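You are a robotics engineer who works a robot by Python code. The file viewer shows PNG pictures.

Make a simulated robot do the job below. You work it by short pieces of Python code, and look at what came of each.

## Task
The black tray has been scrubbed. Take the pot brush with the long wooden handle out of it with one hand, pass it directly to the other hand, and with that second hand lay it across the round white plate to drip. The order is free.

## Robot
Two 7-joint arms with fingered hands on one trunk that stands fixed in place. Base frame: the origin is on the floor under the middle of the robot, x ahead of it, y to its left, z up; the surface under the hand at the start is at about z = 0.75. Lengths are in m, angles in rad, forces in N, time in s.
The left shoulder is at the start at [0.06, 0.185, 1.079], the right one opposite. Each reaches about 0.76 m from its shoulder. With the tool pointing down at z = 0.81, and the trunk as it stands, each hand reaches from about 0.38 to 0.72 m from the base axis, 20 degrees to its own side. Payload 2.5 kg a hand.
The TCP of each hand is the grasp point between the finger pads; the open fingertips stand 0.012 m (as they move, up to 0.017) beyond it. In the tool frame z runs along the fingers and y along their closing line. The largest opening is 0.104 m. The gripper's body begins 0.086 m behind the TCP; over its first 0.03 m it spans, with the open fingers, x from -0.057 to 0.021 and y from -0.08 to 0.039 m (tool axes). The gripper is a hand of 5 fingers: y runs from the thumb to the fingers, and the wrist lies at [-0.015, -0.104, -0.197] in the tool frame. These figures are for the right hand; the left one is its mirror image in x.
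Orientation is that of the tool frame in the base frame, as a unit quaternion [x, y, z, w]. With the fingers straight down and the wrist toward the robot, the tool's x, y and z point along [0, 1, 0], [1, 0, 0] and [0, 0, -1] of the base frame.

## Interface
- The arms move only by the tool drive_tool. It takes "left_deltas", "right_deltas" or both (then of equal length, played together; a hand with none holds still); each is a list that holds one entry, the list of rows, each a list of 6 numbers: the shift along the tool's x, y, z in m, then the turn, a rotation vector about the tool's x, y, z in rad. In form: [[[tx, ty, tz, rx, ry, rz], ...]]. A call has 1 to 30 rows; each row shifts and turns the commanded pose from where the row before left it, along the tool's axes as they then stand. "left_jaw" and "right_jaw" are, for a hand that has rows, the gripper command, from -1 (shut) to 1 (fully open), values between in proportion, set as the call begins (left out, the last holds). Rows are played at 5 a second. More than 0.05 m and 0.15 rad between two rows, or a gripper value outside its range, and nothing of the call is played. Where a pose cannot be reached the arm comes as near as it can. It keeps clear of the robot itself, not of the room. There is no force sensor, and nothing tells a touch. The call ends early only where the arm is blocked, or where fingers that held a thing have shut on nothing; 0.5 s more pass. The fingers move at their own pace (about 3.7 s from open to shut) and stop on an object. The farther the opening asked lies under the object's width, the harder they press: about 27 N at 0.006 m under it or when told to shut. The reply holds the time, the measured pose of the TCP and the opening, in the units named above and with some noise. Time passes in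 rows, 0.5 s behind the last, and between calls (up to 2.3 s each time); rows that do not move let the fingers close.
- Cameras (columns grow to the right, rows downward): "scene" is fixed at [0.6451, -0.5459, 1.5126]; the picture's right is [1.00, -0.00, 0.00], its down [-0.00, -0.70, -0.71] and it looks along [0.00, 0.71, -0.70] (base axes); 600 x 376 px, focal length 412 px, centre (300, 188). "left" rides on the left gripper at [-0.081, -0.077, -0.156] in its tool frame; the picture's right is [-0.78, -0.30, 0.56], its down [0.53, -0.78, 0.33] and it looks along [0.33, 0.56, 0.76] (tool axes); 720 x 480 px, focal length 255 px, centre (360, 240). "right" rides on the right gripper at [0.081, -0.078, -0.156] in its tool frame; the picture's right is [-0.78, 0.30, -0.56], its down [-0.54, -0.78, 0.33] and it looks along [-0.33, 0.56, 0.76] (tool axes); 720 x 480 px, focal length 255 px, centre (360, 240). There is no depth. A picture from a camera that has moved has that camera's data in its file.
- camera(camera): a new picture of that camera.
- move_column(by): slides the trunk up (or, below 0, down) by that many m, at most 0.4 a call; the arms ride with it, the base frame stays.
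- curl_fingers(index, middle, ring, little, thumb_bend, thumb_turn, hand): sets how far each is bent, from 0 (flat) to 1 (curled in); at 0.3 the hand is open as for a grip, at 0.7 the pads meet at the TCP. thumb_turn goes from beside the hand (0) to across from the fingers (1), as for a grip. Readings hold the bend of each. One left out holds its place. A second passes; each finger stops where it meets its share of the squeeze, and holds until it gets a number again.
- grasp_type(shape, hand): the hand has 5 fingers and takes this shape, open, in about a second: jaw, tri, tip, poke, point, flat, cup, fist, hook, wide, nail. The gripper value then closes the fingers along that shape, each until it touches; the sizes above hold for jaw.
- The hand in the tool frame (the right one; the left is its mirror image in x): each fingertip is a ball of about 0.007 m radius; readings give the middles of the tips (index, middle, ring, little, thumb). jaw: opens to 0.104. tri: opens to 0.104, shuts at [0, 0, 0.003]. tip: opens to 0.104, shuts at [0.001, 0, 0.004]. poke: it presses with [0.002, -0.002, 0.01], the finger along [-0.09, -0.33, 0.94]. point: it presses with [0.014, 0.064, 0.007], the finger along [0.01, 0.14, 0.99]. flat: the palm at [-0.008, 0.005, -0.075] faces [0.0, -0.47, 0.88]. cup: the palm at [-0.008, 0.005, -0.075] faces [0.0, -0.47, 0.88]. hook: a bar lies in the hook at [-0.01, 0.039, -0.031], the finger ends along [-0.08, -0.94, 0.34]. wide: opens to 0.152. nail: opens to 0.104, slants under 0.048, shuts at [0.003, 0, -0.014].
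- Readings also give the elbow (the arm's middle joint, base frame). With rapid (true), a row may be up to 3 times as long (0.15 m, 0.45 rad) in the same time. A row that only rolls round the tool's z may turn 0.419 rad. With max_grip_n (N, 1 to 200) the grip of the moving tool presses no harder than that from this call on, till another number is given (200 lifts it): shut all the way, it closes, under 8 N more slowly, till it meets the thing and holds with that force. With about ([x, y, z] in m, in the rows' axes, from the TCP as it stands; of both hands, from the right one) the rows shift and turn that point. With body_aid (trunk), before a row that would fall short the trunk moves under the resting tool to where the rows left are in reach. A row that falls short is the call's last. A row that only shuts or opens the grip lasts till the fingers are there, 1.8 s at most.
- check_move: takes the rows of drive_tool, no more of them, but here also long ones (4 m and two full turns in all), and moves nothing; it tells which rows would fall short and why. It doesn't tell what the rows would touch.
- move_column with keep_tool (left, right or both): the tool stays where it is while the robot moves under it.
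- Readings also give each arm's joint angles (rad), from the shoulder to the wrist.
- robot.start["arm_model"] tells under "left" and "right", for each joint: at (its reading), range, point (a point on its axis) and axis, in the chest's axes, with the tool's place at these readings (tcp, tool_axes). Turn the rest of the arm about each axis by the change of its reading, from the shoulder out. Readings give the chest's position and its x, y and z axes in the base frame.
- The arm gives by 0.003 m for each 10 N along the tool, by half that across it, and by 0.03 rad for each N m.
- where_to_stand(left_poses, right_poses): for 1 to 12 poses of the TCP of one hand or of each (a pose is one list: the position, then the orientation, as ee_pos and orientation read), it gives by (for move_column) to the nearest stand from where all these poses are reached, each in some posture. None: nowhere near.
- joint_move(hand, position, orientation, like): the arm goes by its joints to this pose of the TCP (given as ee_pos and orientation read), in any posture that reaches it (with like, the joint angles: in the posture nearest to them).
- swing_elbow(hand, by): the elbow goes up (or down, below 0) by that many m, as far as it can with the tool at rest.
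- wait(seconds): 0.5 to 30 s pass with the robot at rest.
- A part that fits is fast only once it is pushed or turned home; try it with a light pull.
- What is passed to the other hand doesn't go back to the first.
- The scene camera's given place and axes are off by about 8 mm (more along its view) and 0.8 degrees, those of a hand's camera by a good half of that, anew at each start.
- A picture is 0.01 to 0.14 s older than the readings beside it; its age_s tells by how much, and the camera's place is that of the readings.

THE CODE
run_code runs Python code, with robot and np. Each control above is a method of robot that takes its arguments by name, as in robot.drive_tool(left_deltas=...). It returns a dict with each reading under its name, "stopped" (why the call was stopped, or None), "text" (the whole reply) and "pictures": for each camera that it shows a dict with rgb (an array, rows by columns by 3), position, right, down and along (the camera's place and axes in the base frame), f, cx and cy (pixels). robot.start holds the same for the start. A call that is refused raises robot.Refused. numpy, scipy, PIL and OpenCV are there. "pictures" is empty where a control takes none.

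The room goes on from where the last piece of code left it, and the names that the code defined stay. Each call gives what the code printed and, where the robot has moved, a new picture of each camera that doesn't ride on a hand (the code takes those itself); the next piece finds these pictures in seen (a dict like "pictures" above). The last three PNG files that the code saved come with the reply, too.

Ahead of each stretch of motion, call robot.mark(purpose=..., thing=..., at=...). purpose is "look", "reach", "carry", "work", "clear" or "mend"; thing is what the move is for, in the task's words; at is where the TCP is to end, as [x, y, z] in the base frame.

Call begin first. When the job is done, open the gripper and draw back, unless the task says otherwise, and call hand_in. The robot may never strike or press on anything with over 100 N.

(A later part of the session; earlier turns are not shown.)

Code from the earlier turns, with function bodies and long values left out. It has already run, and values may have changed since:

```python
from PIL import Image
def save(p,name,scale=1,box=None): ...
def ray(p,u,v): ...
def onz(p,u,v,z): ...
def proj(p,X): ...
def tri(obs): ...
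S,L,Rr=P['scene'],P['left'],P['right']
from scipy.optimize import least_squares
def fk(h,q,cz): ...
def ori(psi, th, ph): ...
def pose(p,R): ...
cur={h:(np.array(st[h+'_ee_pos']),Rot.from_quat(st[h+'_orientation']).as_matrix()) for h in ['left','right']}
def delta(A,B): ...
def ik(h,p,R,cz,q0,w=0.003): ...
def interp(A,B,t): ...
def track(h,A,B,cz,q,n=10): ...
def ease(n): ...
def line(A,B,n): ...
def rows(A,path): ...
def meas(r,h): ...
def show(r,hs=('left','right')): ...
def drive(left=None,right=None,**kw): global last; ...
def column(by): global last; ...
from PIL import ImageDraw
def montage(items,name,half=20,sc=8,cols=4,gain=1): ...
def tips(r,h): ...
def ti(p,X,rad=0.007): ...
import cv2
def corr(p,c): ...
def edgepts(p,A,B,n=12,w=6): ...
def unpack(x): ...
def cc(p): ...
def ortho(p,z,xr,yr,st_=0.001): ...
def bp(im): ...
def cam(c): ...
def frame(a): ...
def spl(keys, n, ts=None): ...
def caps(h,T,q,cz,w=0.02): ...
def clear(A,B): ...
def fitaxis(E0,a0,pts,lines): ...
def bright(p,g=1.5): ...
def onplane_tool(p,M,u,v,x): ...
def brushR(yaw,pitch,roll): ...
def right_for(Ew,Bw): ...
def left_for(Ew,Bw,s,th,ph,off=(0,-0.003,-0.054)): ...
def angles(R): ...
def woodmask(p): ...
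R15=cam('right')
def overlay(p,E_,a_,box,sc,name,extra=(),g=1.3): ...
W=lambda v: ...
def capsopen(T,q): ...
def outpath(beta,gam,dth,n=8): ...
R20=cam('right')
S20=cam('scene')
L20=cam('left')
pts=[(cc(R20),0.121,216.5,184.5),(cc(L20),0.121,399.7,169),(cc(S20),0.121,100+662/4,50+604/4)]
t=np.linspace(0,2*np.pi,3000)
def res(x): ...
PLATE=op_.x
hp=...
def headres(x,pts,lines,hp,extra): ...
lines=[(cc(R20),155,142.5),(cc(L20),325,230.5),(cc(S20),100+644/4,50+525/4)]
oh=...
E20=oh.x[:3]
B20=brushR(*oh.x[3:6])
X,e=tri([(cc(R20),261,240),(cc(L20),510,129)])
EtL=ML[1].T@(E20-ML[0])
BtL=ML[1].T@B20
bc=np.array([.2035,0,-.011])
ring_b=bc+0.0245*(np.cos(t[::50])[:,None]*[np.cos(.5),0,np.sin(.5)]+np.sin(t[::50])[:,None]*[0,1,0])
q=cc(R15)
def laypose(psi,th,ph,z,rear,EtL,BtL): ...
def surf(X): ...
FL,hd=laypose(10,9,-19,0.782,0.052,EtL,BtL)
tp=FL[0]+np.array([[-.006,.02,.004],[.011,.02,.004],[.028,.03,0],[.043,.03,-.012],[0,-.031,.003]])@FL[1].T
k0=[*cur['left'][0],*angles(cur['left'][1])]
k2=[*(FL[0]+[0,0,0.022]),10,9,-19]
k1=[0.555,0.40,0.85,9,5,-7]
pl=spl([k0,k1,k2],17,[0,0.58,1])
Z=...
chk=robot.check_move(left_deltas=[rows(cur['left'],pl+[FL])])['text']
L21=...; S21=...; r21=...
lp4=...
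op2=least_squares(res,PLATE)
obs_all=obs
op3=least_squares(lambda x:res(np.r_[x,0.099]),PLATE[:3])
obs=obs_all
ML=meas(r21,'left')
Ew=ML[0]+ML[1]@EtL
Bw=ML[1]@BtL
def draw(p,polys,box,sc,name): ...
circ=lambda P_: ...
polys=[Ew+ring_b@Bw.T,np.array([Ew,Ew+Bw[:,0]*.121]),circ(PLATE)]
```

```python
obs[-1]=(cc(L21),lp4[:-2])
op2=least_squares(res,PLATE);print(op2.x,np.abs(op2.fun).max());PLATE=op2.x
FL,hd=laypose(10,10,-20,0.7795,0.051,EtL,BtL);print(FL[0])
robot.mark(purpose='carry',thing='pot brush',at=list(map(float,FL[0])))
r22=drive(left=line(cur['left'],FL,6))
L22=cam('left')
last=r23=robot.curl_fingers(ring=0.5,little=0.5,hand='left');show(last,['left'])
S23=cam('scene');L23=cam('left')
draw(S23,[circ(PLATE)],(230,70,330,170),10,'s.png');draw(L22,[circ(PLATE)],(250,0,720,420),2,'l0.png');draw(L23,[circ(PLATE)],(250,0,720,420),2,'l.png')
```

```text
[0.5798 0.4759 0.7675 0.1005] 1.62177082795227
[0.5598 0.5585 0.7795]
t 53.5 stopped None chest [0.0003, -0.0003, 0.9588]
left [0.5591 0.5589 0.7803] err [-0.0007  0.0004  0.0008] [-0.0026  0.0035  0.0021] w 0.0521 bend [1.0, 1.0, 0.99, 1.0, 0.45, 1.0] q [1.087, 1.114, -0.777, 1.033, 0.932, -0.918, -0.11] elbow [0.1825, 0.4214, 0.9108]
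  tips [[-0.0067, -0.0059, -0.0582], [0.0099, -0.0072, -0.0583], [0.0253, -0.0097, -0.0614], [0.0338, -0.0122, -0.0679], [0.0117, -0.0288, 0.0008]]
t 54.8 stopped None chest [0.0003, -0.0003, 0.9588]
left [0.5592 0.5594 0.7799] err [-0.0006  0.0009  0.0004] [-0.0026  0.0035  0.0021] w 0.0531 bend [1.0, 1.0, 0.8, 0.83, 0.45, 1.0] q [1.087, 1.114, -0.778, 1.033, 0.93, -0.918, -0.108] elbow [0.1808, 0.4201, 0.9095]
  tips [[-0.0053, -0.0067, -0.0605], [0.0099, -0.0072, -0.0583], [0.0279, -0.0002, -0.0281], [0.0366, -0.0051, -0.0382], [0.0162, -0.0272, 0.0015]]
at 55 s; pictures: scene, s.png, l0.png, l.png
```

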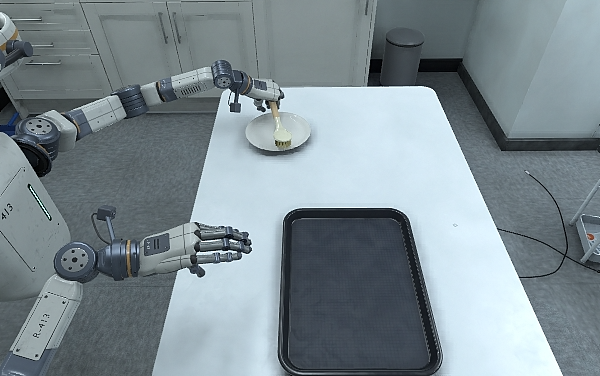

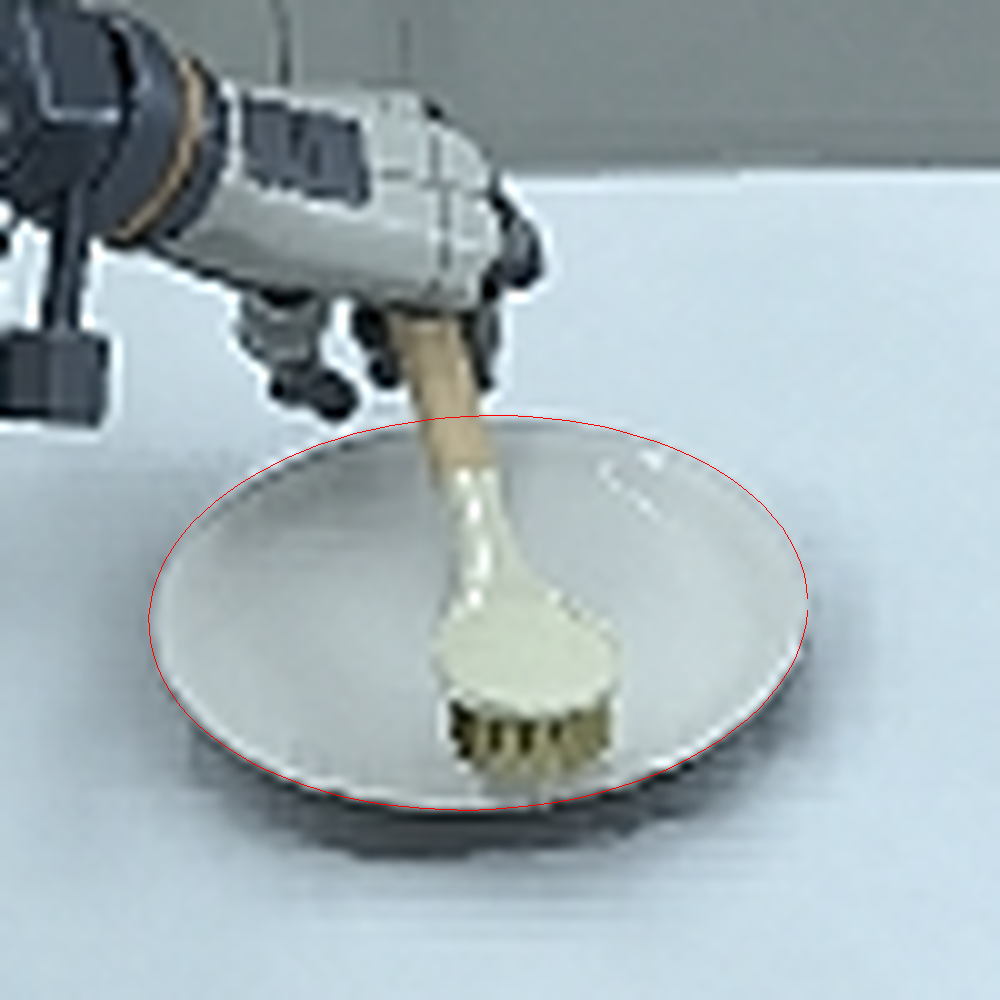

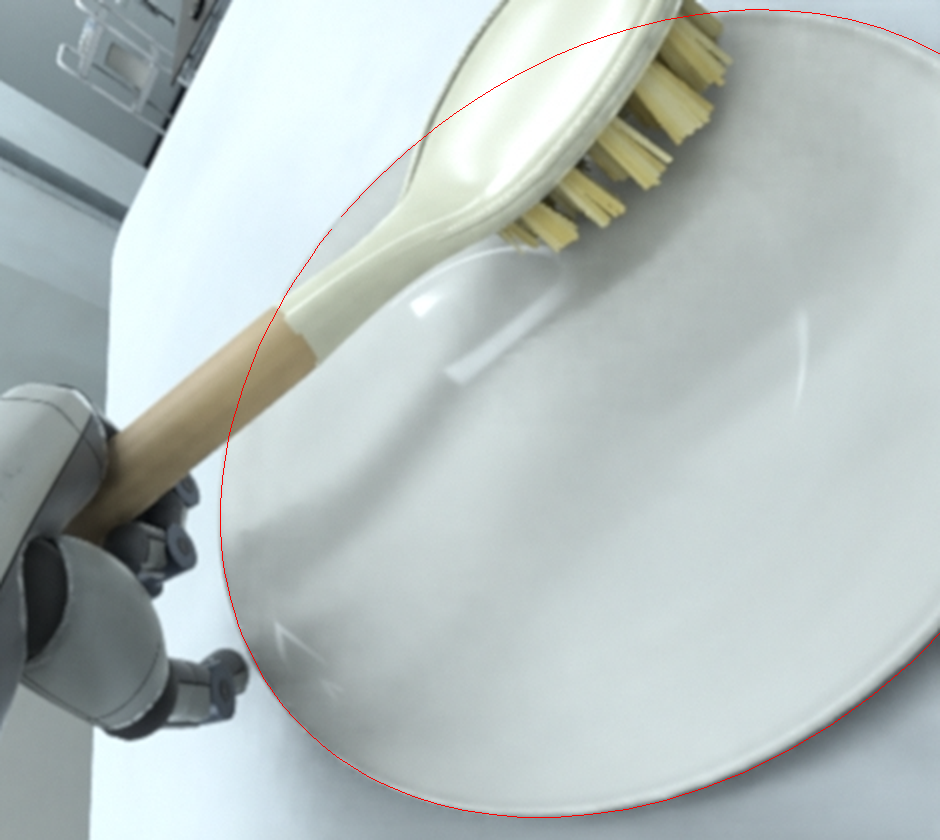

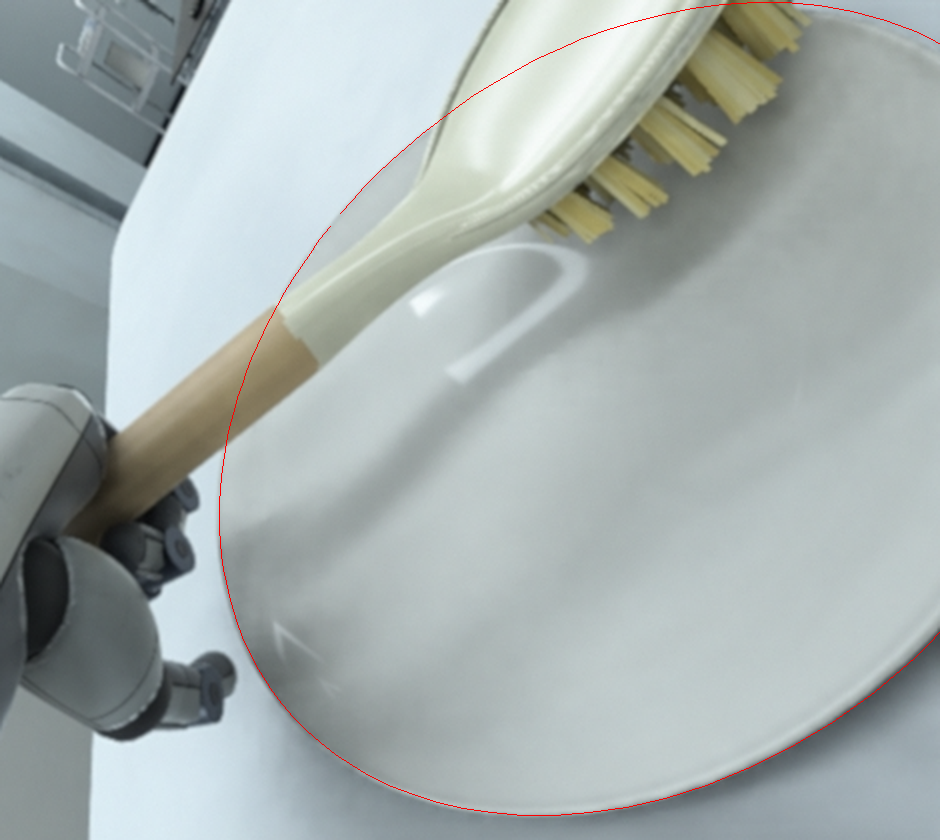

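```python
last=r24=robot.curl_fingers(index=0.74,middle=0.74,hand='left');show(last,['left'])
S24=cam('scene');L24=cam('left')
draw(S24,[circ(PLATE)],(230,70,330,170),10,'s.png');draw(L24,[circ(PLATE)],(250,0,720,420),2,'l.png')
```

```text
t 56.1 stopped None chest [0.0003, -0.0003, 0.9588]
left [0.5592 0.5594 0.7801] err [-0.0006  0.0009  0.0006] [-0.0006  0.0024 -0.0005] w 0.0383 bend [0.93, 0.86, 0.62, 0.73, 0.58, 1.0] q [1.087, 1.114, -0.777, 1.033, 0.932, -0.918, -0.108] elbow [0.1808, 0.4201, 0.9095]
  tips [[-0.0059, -0.0154, -0.0462], [0.0093, -0.0076, -0.0318], [0.0274, 0.0226, -0.0083], [0.04, 0.0099, -0.0204], [0.0199, -0.0266, 0.0003]]
at 56 s; pictures: scene, s.png, l.png
```

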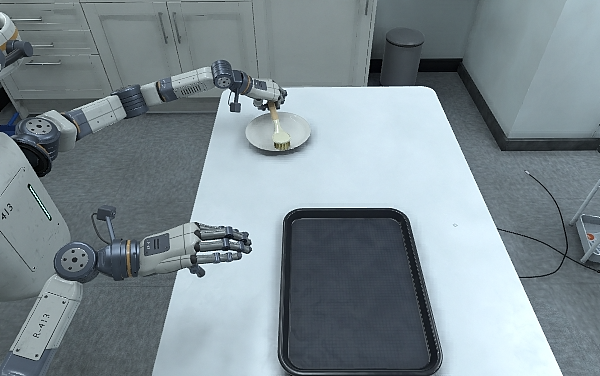

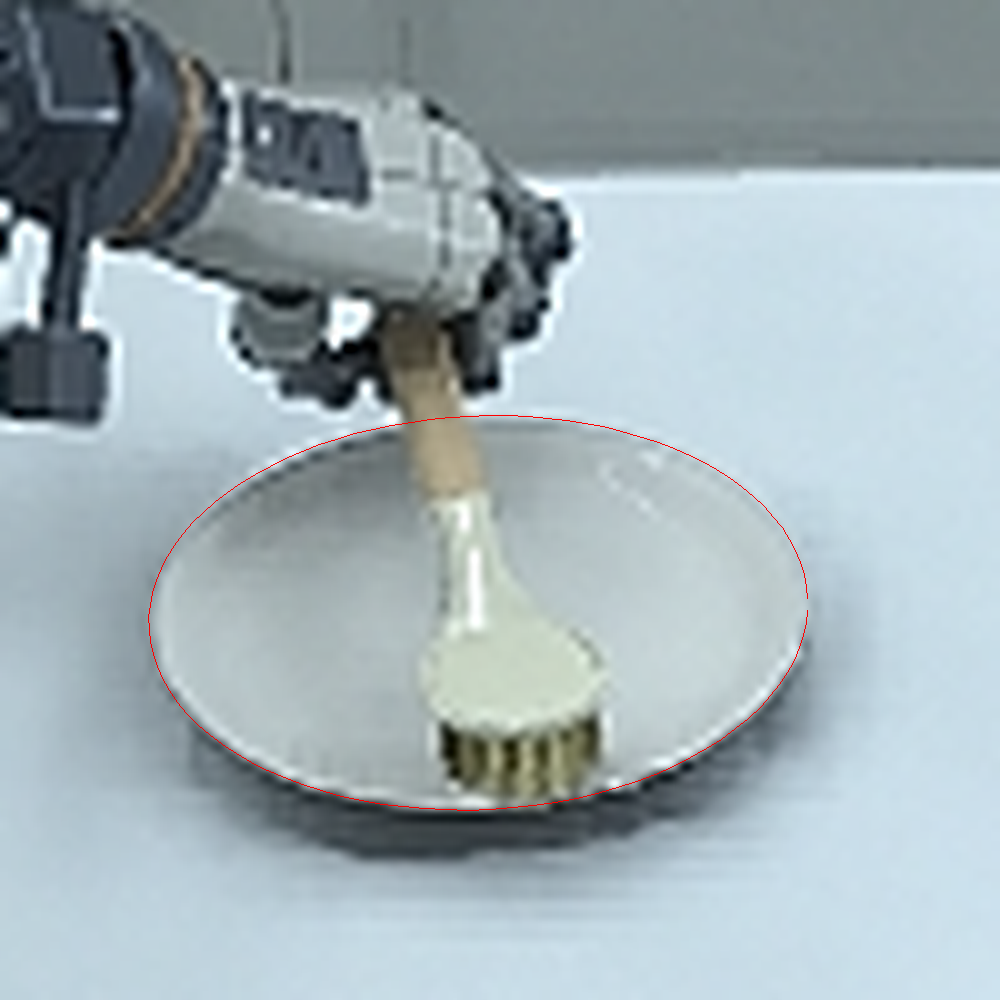

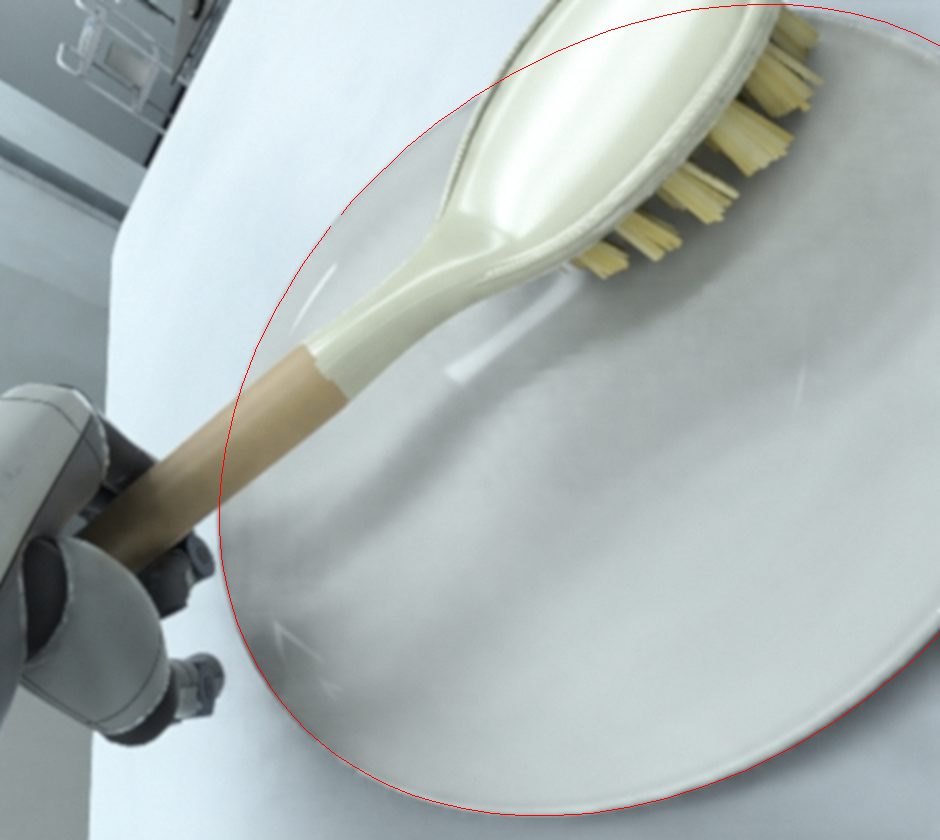

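```python
def ltips():
    c=robot.check_move(left_deltas=[[[0,0,0,0,0,0]]]);w=np.array(c['left fingertips at the last pose, as now bent (base frame)'])
    print(np.c_[(w-cur['left'][0])@cur['left'][1],w]);return w
w=ltips()
S25=cam('scene');L25=cam('left')
draw(S25,[circ(PLATE)],(230,70,330,170),10,'s.png');draw(L25,[circ(PLATE)],(250,0,720,420),2,'l.png')
```

```text
[[-0.0052 -0.0168 -0.0465  0.539   0.535   0.818 ]
 [ 0.01   -0.0076 -0.0328  0.547   0.555   0.812 ]
 [ 0.0283  0.0223 -0.0089  0.576   0.584   0.801 ]
 [ 0.0405  0.0084 -0.0219  0.559   0.589   0.815 ]
 [ 0.0215 -0.0278 -0.0007  0.529   0.575   0.783 ]]
at 56 s; pictures: scene, s.png, l.png
```

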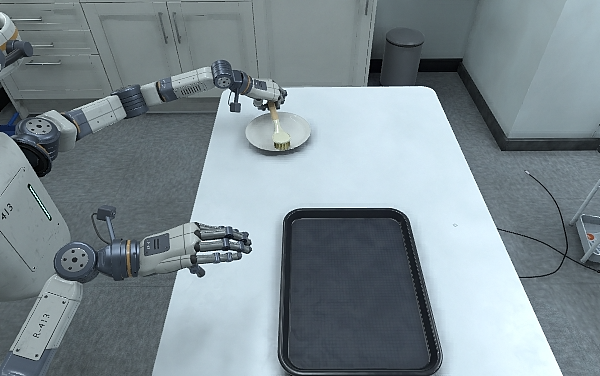

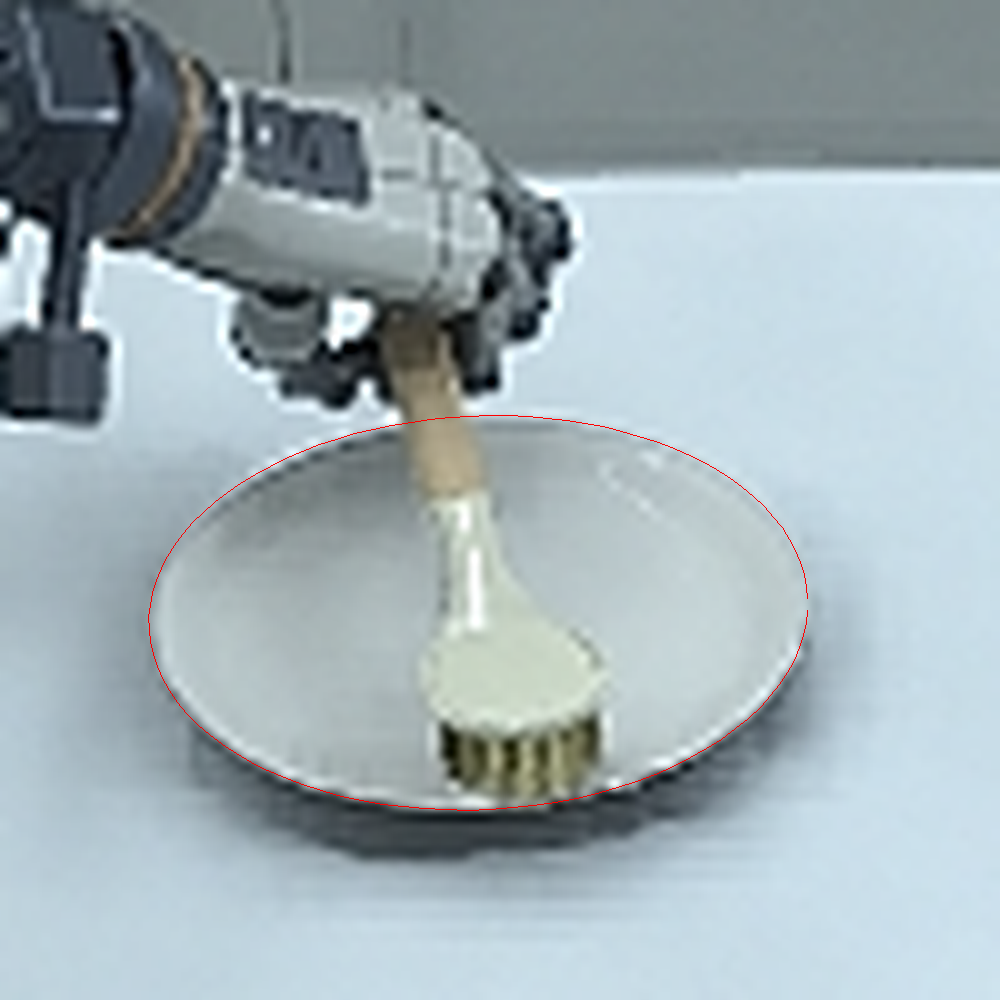

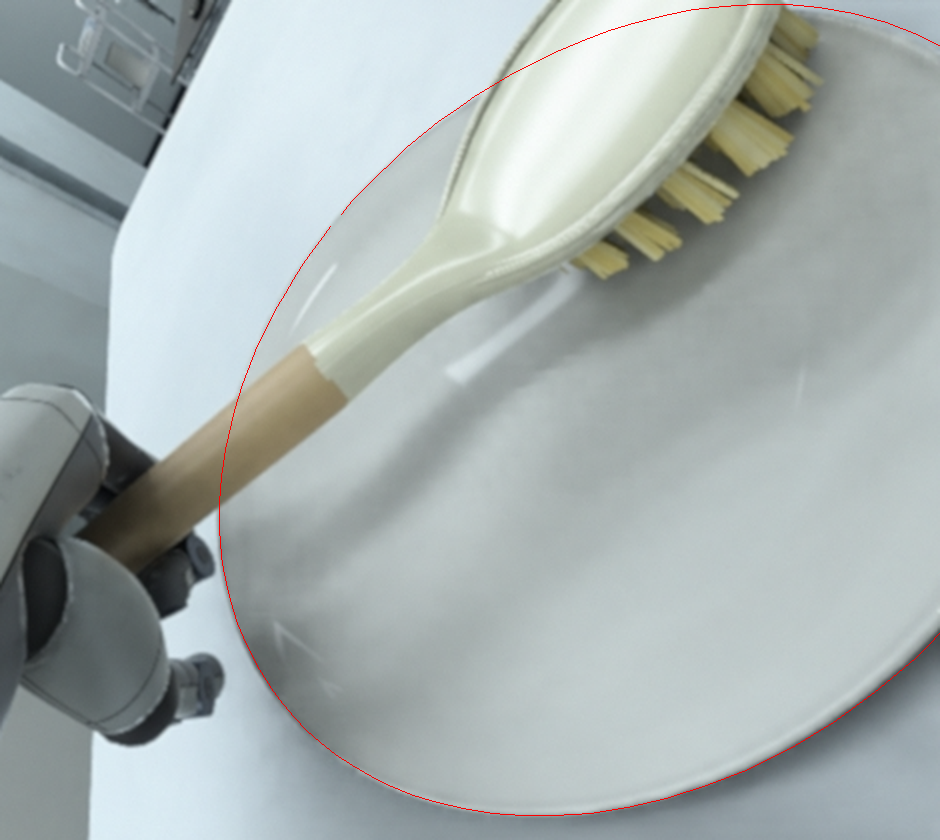

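```python
shape=oh.x[6:].copy()
def fitbrush(x0,pts,lines,hp,extra=()):
    o=least_squares(lambda x:headres(np.r_[x,shape],pts,lines,hp,extra),x0,x_scale=[.01]*3+[3]*3,diff_step=1e-4)
    print(o.x,np.round(o.fun[:-4],1));return o.x[:3],brushR(*o.x[3:6]),o.x
fl=lambda u,v:(250+u/2,v/2);fs_=lambda u,v:(230+u/10,70+v/10)
qL,qS=cc(L25),cc(S25)
E25,B25,x25=fitbrush(np.r_[0.535,0.57,0.84,17,-22,1],[(qL,.121,*fl(328,371)),(qS,.121,*fs_(460,500))],[(qL,*fl(135,528)),(qS,*fs_(420,365))],
  [(qL,[fl(*p) for p in [(445,190),(470,120),(505,58),(548,5),(782,15),(748,85),(700,148),(640,208)]]),(qS,[fs_(*p) for p in [(420,675),(445,715),(510,735),(580,712),(606,675),(580,638)]])])
def report(E_,B):
    h=B[:2,0]/np.linalg.norm(B[:2,0]);nn=np.array([-h[1],h[0]])
    for nm,v in (('tail',[0,0,0]),('s.04',[.04,0,0]),('mid',[.1125,0,0]),('rear bristle',[.182,0,-.021]),('front bristle',[.225,0,.005]),('tip',[.22,0,.03])):
        X=E_+B@v;print(nm,X,'along',round((X[:2]-PLATE[:2])@h,4),'side',round((X[:2]-PLATE[:2])@nn,4))
report(E25,B25)
print((w-E25)@frame(B25[:,0]))
ML=meas(r24,'left');print(ML[1].T@(E25-ML[0]),ML[1].T@B25[:,0])
```

```text
[  0.5462   0.585    0.8437  14.8096 -19.881    1.5912] [ 0.   0.3 -0.1  0.8 -0.2  0.1  1.4 -0.  -0.1 -0.1  0.2 -0.2 -0.5 -0.2
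 -2.2 -0.9  1.6 -0.7 -2.8 -1.7]
tail [0.5462 0.585  0.8437] along -0.1141 side -0.0046
s.04 [0.5558 0.5486 0.8301] along -0.0765 side -0.0046
mid [0.5732 0.4827 0.8055] along -0.0083 side -0.0046
rear bristle [0.5875 0.4263 0.7621] along 0.0499 side -0.0052
front bristle [0.6008 0.3788 0.7719] along 0.0992 side -0.0045
tip [0.6024 0.3754 0.7971] along 0.103 side -0.0038
[[ 0.0525 -0.0197 -0.0084]
 [ 0.0383 -0.0069 -0.0199]
 [ 0.0226  0.0286 -0.0373]
 [ 0.0092  0.0134 -0.0272]
 [ 0.0256 -0.0191 -0.0553]]
[ 0.0477  0.0005 -0.051 ] [-0.997   0.0773  0.0104]
at 56 s; pictures: none, as the robot has not moved
```

```python
F2=(FL[0]+[0.002,0.002,-0.005],FL[1])
robot.mark(purpose='carry',thing='pot brush',at=list(map(float,F2[0])))
r26=drive(left=line(cur['left'],F2,6))
S26=cam('scene');L26=cam('left')
draw(S26,[circ(PLATE)],(230,70,330,170),10,'s.png');draw(L26,[circ(PLATE)],(250,0,720,420),2,'l.png')
```

```text
t 58.0 stopped None chest [0.0003, -0.0003, 0.9588]
left [0.5609 0.5624 0.7745] err [-0.0009  0.0019  0.    ] [-0.0026  0.0035  0.0021] w 0.0177 bend [0.82, 0.75, 0.5, 0.52, 0.58, 1.0] q [1.086, 1.1, -0.777, 1.002, 0.934, -0.901, -0.126] elbow [0.1854, 0.4163, 0.9072]
  tips [[-0.0051, -0.0164, -0.0185], [0.01, -0.0022, -0.0053], [0.0267, 0.033, -0.0001], [0.0454, 0.032, -0.0105], [0.0199, -0.0266, 0.0003]]
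at 58 s; pictures: scene, s.png, l.png
```

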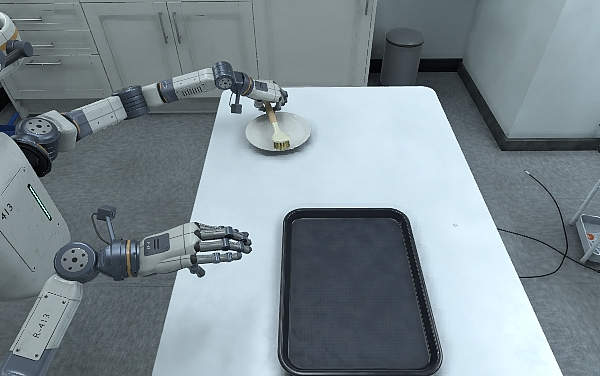

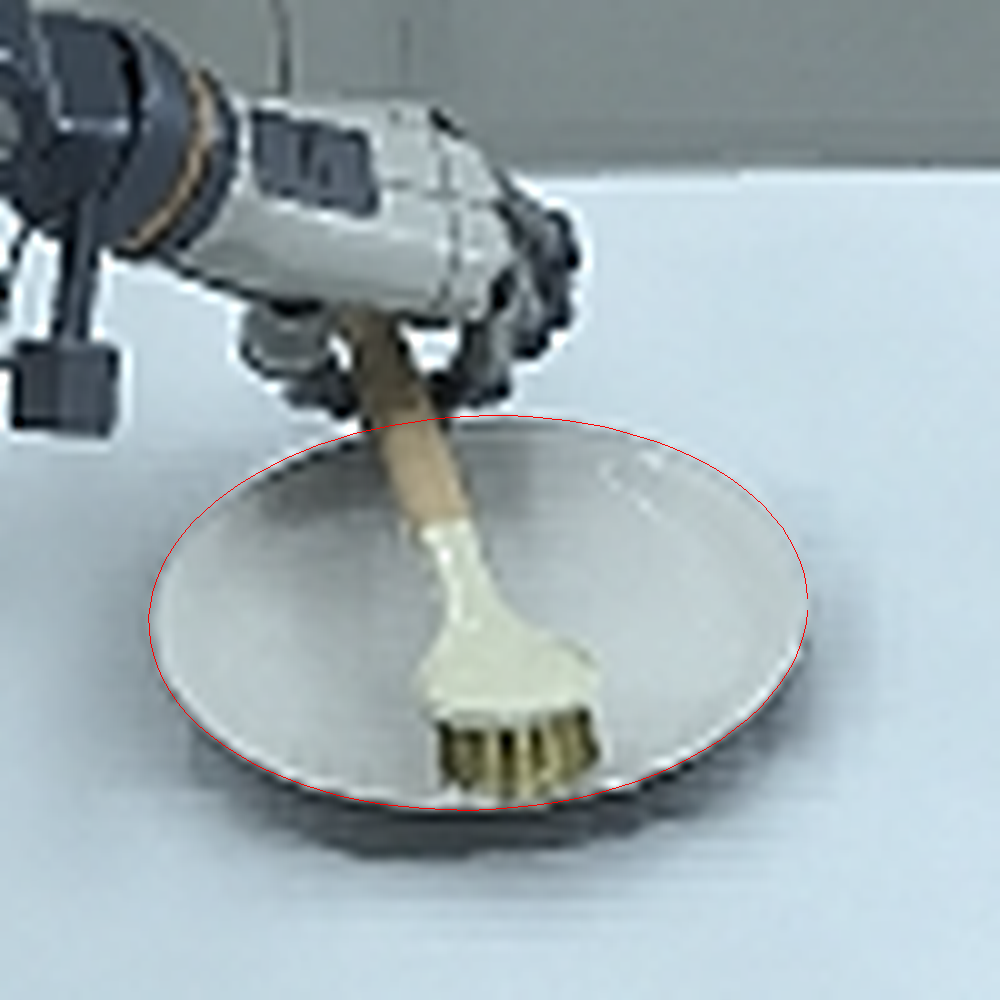

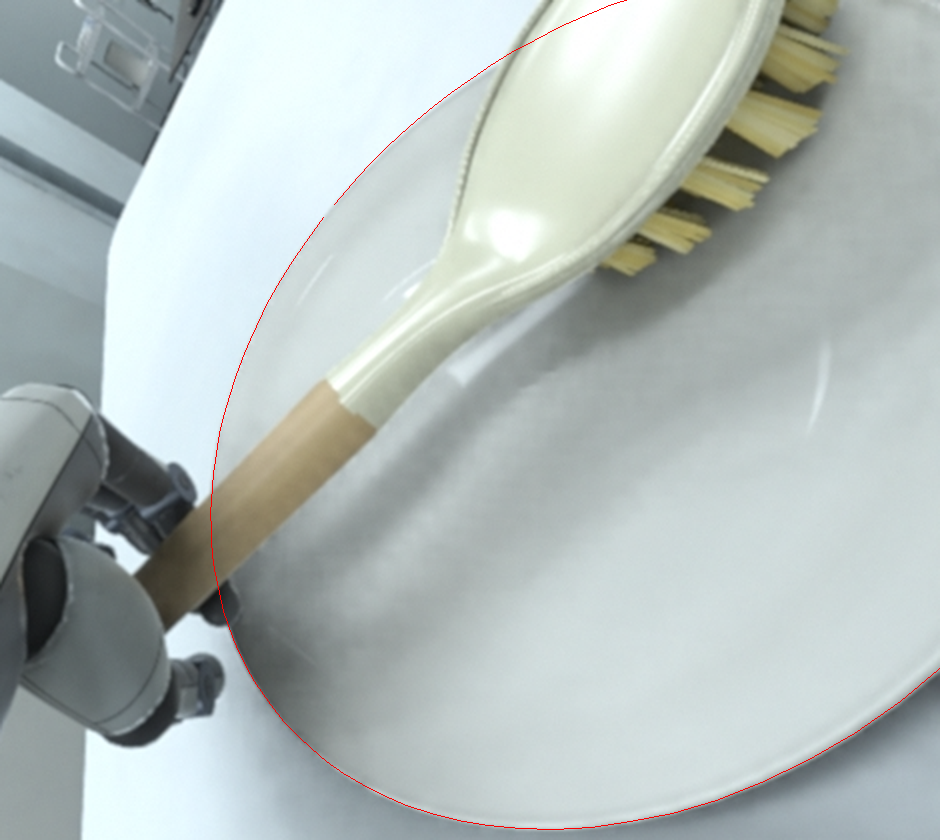

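```python
last=robot.wait(seconds=1.0);show(last,['left'])
last=robot.curl_fingers(index=0.5,middle=0.5,hand='left');show(last,['left'])
L27a=cam('left')
last=r27=robot.wait(seconds=1.2);show(last,['left'])
S27=cam('scene');L27=cam('left')
draw(S27,[circ(PLATE)],(230,70,330,170),10,'s.png');draw(L27a,[circ(PLATE)],(250,0,720,420),2,'l0.png');draw(L27,[circ(PLATE)],(250,0,720,420),2,'l.png')
```

```text
t 60.0 stopped None chest [0.0003, -0.0003, 0.9588]
left [0.5611 0.5623 0.7748] err [-0.0007  0.0018  0.0003] [-0.0006  0.0024 -0.0005] w 0.0177 bend [0.76, 0.75, 0.5, 0.51, 0.58, 1.0] q [1.086, 1.1, -0.777, 1.002, 0.934, -0.901, -0.126] elbow [0.1854, 0.4163, 0.9072]
  tips [[-0.0044, -0.007, -0.004], [0.0093, -0.0027, -0.0037], [0.0267, 0.033, -0.0001], [0.0454, 0.032, -0.0105], [0.0191, -0.0279, -0.0001]]
t 61.2 stopped None chest [0.0003, -0.0003, 0.9588]
left [0.561  0.5623 0.7749] err [-0.0008  0.0018  0.0004] [-0.0026  0.0035  0.0021] w 0.0472 bend [0.53, 0.51, 0.5, 0.51, 0.54, 1.0] q [1.086, 1.1, -0.777, 1.002, 0.934, -0.901, -0.126] elbow [0.1854, 0.4163, 0.9072]
  tips [[-0.0054, 0.0291, 0.0033], [0.011, 0.0328, 0.005], [0.0267, 0.033, -0.0001], [0.0454, 0.032, -0.0105], [0.0191, -0.0279, -0.0001]]
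t 62.4 stopped None chest [0.0003, -0.0003, 0.9588]
left [0.561  0.5623 0.7749] err [-0.0008  0.0018  0.0004] [-0.0026  0.0035  0.0021] w 0.0516 bend [0.5, 0.5, 0.5, 0.51, 0.52, 1.0] q [1.086, 1.1, -0.777, 1.002, 0.934, -0.901, -0.126] elbow [0.1854, 0.4163, 0.9072]
  tips [[-0.0062, 0.0332, 0.0044], [0.0107, 0.0328, 0.0042], [0.0267, 0.033, -0.0001], [0.0454, 0.032, -0.0105], [0.0191, -0.0279, -0.0001]]
at 62 s; pictures: scene, s.png, l0.png, l.png
```

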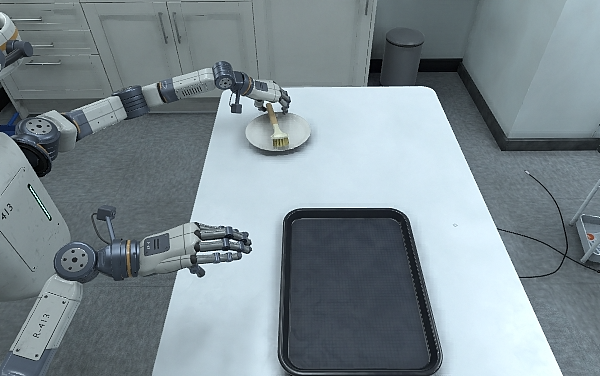

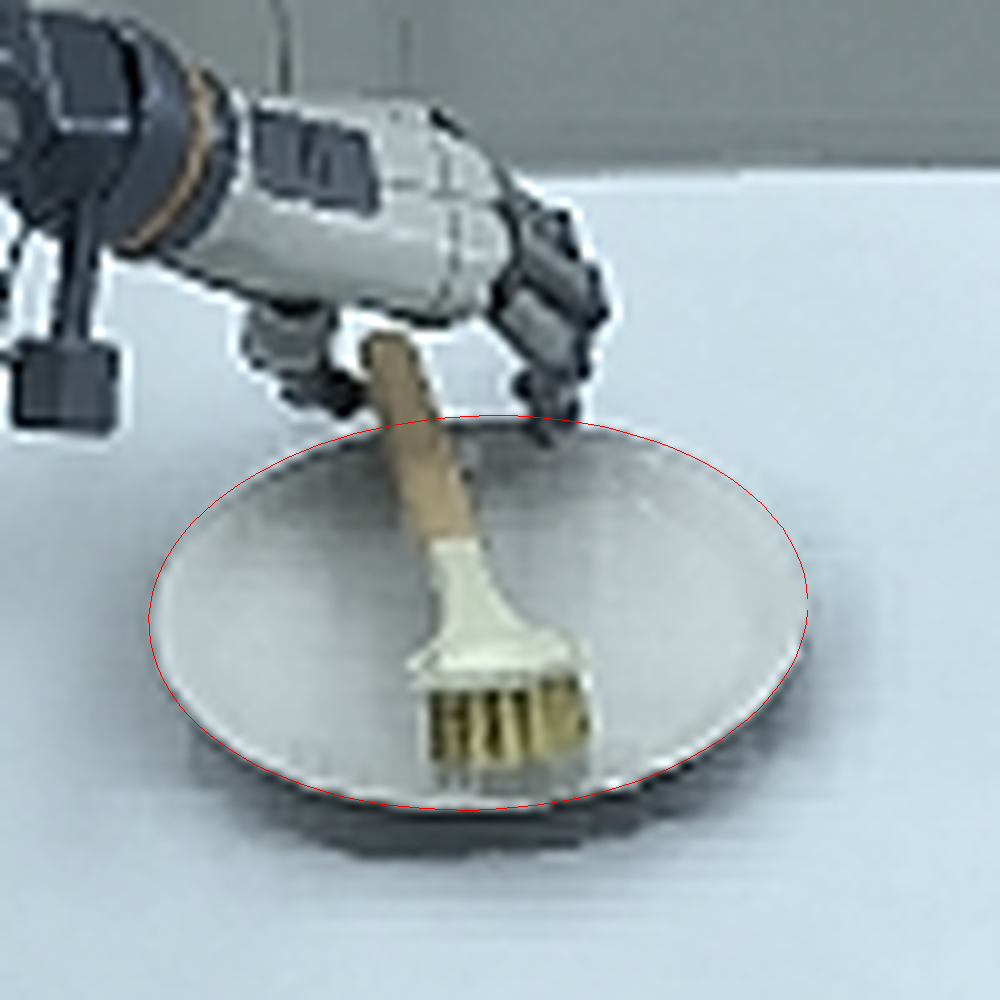

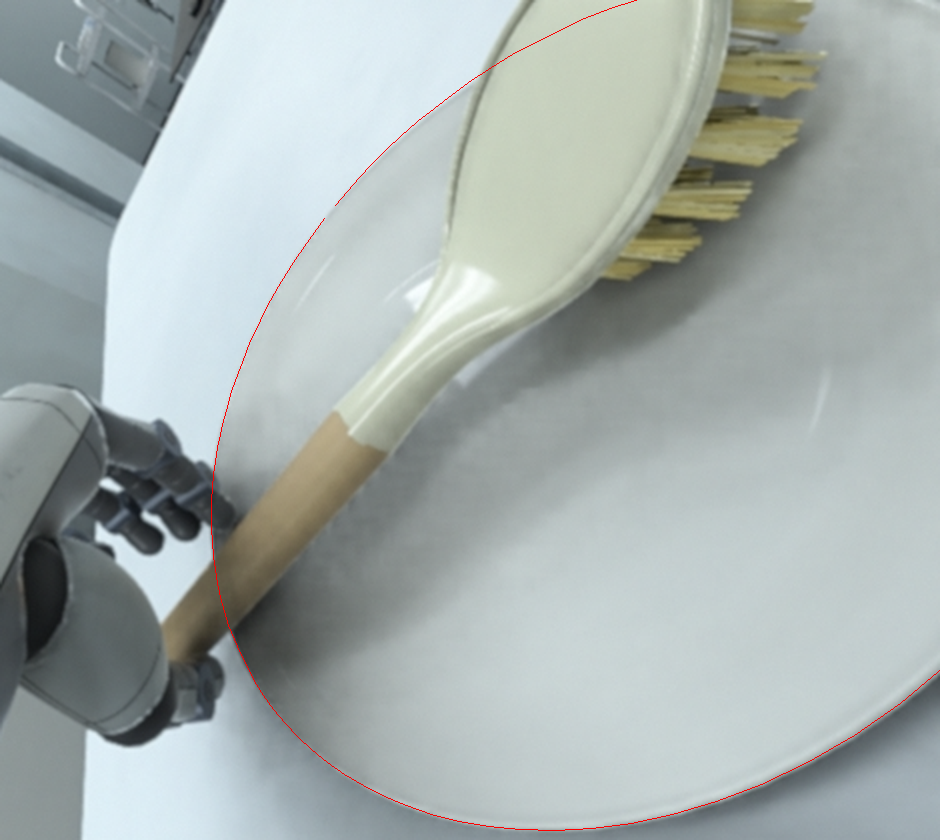

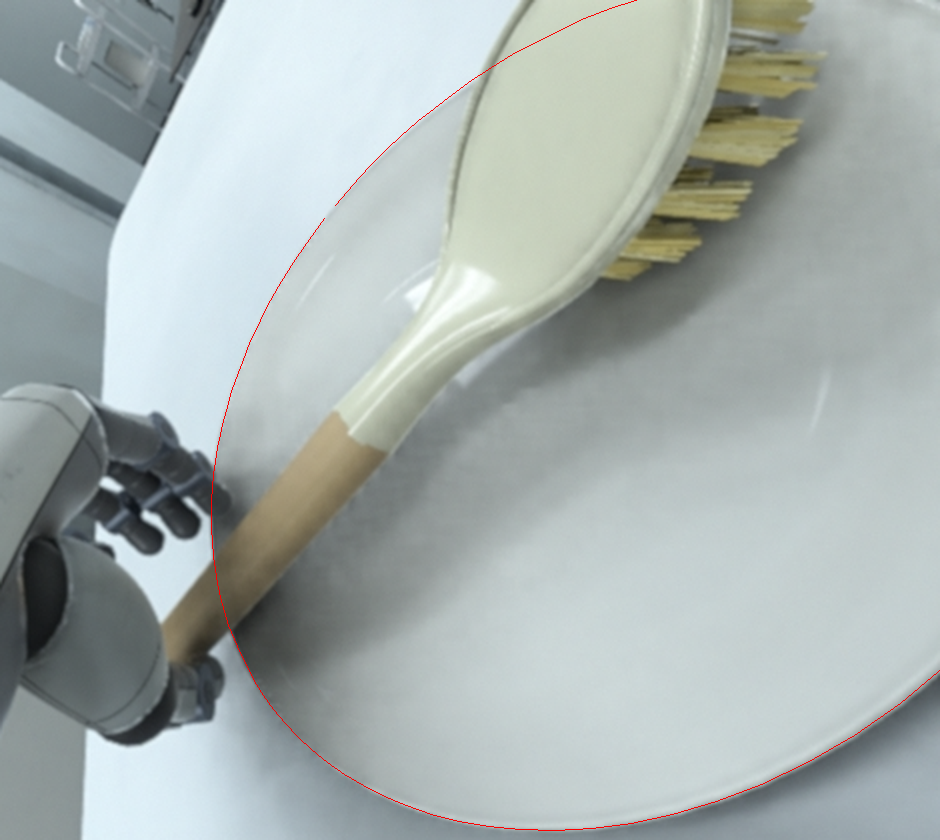

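```python
T=cur['left']
k0=[*T[0],*angles(T[1])]
k1=[*(T[0]+[-0.006,0,0.008]),10,10,-20]
k2=[*(T[0]+[-0.012,0,0.045]),10,10,-18]
k3=[0.47,0.40,0.93,5,8,-3]
robot.mark(purpose='clear',thing='pot brush',at=k3[:3])
path=spl([k0,k1,k2,k3],15,[0,0.09,0.33,1])
chk=robot.check_move(left_deltas=[rows(cur['left'],path)])['text'];print(chk)
if 'every row' in chk:
    drive(left=path[:5])
    r28=drive(left=path[5:],left_jaw=1)
    S28=cam('scene');L28=cam('left')
    draw(S28,[circ(PLATE)],(230,70,330,170),10,'s.png');draw(L28,[circ(PLATE)],(0,0,720,480),2,'l.png')
```

```text
every row is in reach
left fingertips at the last pose, as now bent (base frame): [[0.503, 0.397, 0.932], [0.501, 0.414, 0.933], [0.499, 0.43, 0.937], [0.495, 0.447, 0.949], [0.44, 0.418, 0.928]]
t 63.7 stopped None chest [0.0003, -0.0003, 0.9588]
left [0.5519 0.5626 0.8127] err [0.0005 0.0021 0.0018] [0.0017 0.0008 0.0008] w 0.0512 bend [0.5, 0.5, 0.5, 0.5, 0.52, 1.0] q [1.148, 1.134, -0.747, 1.045, 0.963, -1.007, -0.15] elbow [0.18, 0.4241, 0.9195]
  tips [[-0.0062, 0.0332, 0.0044], [0.0107, 0.0328, 0.0042], [0.0267, 0.033, -0.0001], [0.0425, 0.0355, -0.0118], [0.0191, -0.0279, -0.0001]]
t 66.0 stopped None chest [0.0003, -0.0003, 0.9587]
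left [0.4694 0.4003 0.932 ] err [-0.0006  0.0003  0.002 ] [-0.0015  0.0013 -0.0029] w 0.103 bend [0.31, 0.3, 0.3, 0.31, 0.3, 0.97] q [1.286, 1.323, -0.63, 1.696, 1.243, -1.517, 0.302] elbow [0.1386, 0.4441, 0.9524]
  tips [[-0.0054, 0.0575, 0.004], [0.0107, 0.0588, 0.0034], [0.0284, 0.0595, -0.0009], [0.0428, 0.0565, -0.0193], [-0.0002, -0.0583, 0.0019]]
at 66 s; pictures: scene, s.png, l.png
```

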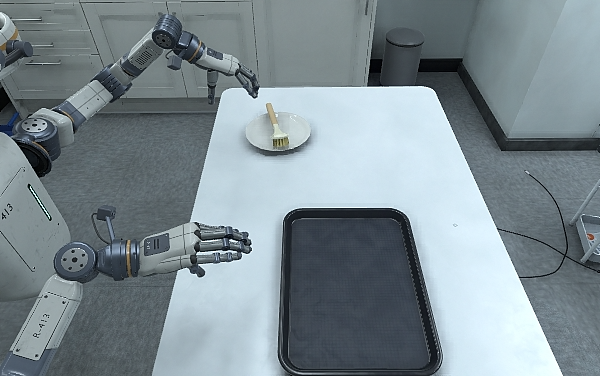

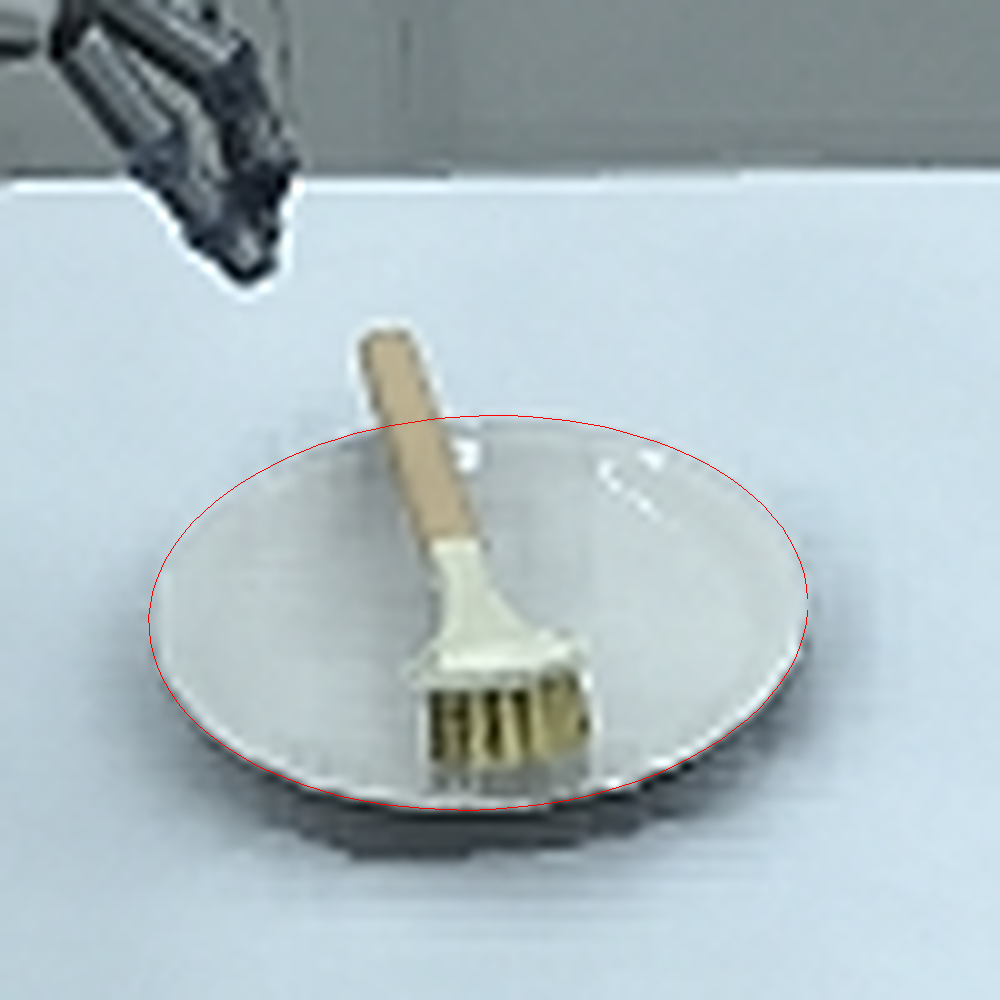

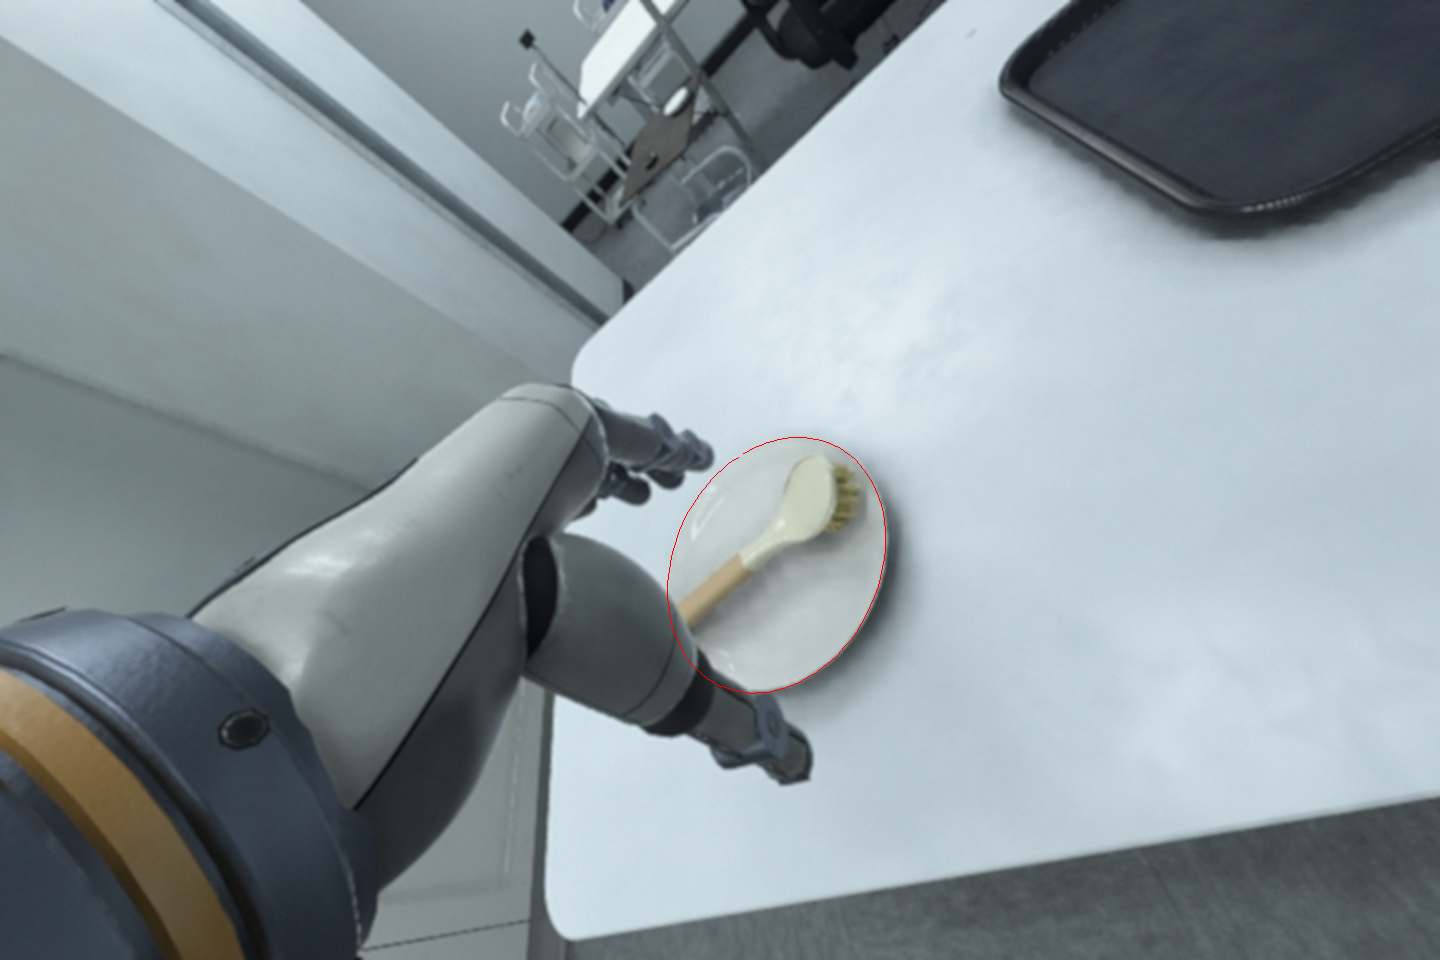

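```python
S29=cam('scene');L29=cam('left');qS=cc(S29);qL=cc(L29)
Ef,af=fitaxis([0.54,0.6,0.777],[0.27,-0.96,0],[(qS,0,*fs_(385,348)),(qS,.121,*fs_(456,552)),(qL,.121,373.5,281.5),(cc(L27),.121,*fl(361,430))],[(qL,345,305.5),(cc(L27),*fl(210,610))])
report(Ef,frame(af))
g=lambda p,b:np.array(p['rgb']).astype(np.float32).mean(2)[b[1]:b[3],b[0]:b[2]]
for nm,b in (('tray far corner',(375,198,430,260)),('tray near corner',(262,325,320,376))): print(nm,cv2.phaseCorrelate(g(S,b),g(S29,b),cv2.createHanningWindow((b[2]-b[0],b[3]-b[1]),cv2.CV_32F))[0])
Image.fromarray(np.hstack([np.array(p['rgb'])[80:,220:460] for p in (S,S29)]).astype(np.uint8)).resize((1440,888),Image.LANCZOS).save('s.png')
```

```text
res [-0.  -0.   0.  -0.3  0.4 -1.1  0.1  0.3 -0.1 -0.1  0. ]
tail [0.5452 0.6034 0.7759] along -0.132 side -0.0054
s.04 [0.5541 0.5644 0.7765] along -0.092 side -0.0054
mid [0.5702 0.4937 0.7777] along -0.0195 side -0.0054
rear bristle [0.5857 0.4256 0.7577] along 0.0503 side -0.0054
front bristle [0.5951 0.3841 0.7844] along 0.0929 side -0.0054
tip [0.5939 0.3894 0.8093] along 0.0875 side -0.0054
tray far corner (0.1619270373496029, -0.16510726509406481)
tray near corner (0.2280021492107096, -0.7922864052074843)
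at 66 s; pictures: s.png
```

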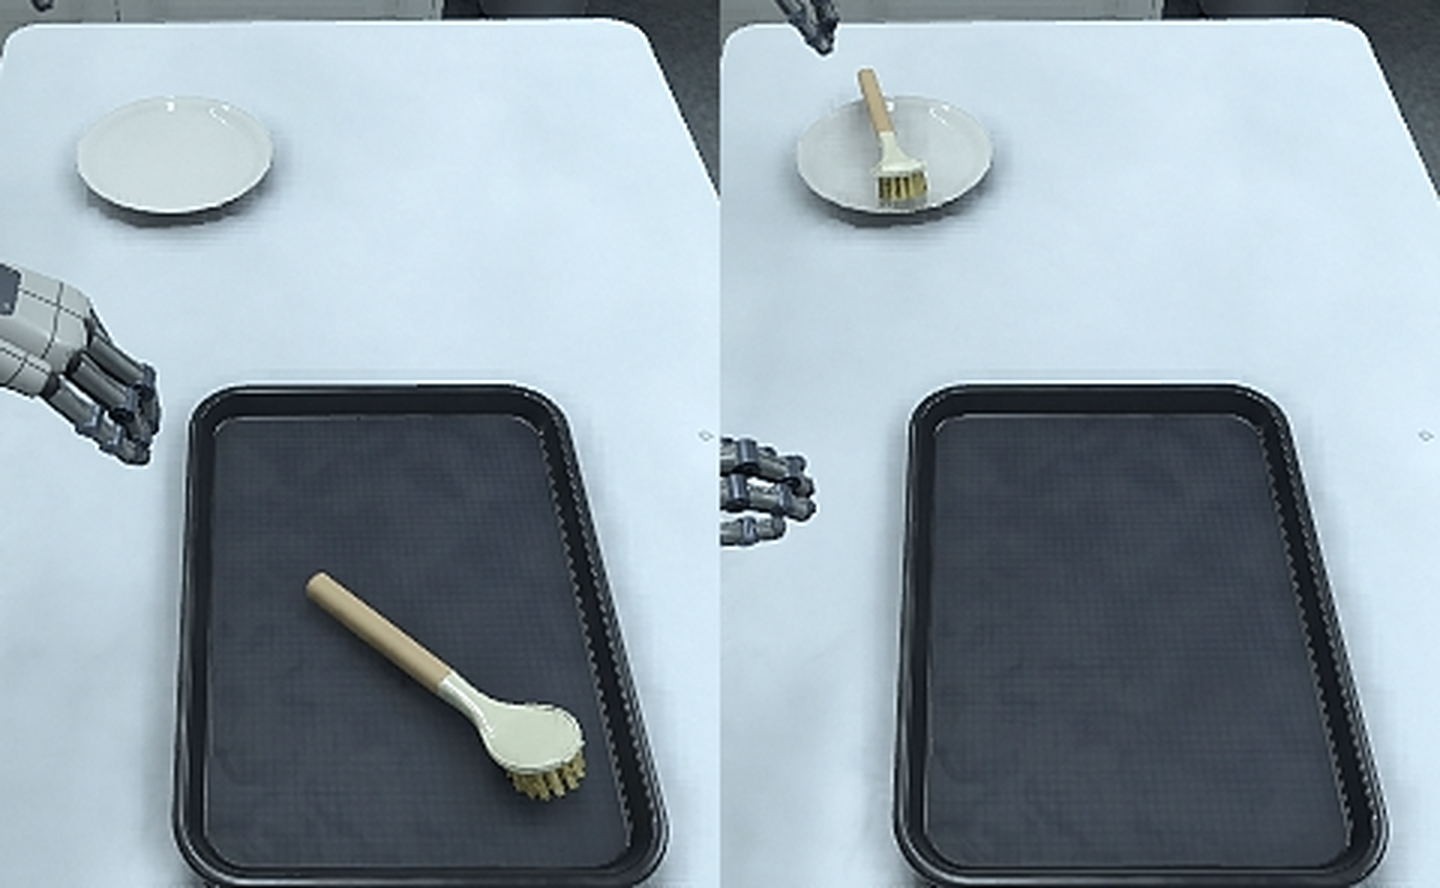

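Request:
hand_in()

```text
Handed in.
```

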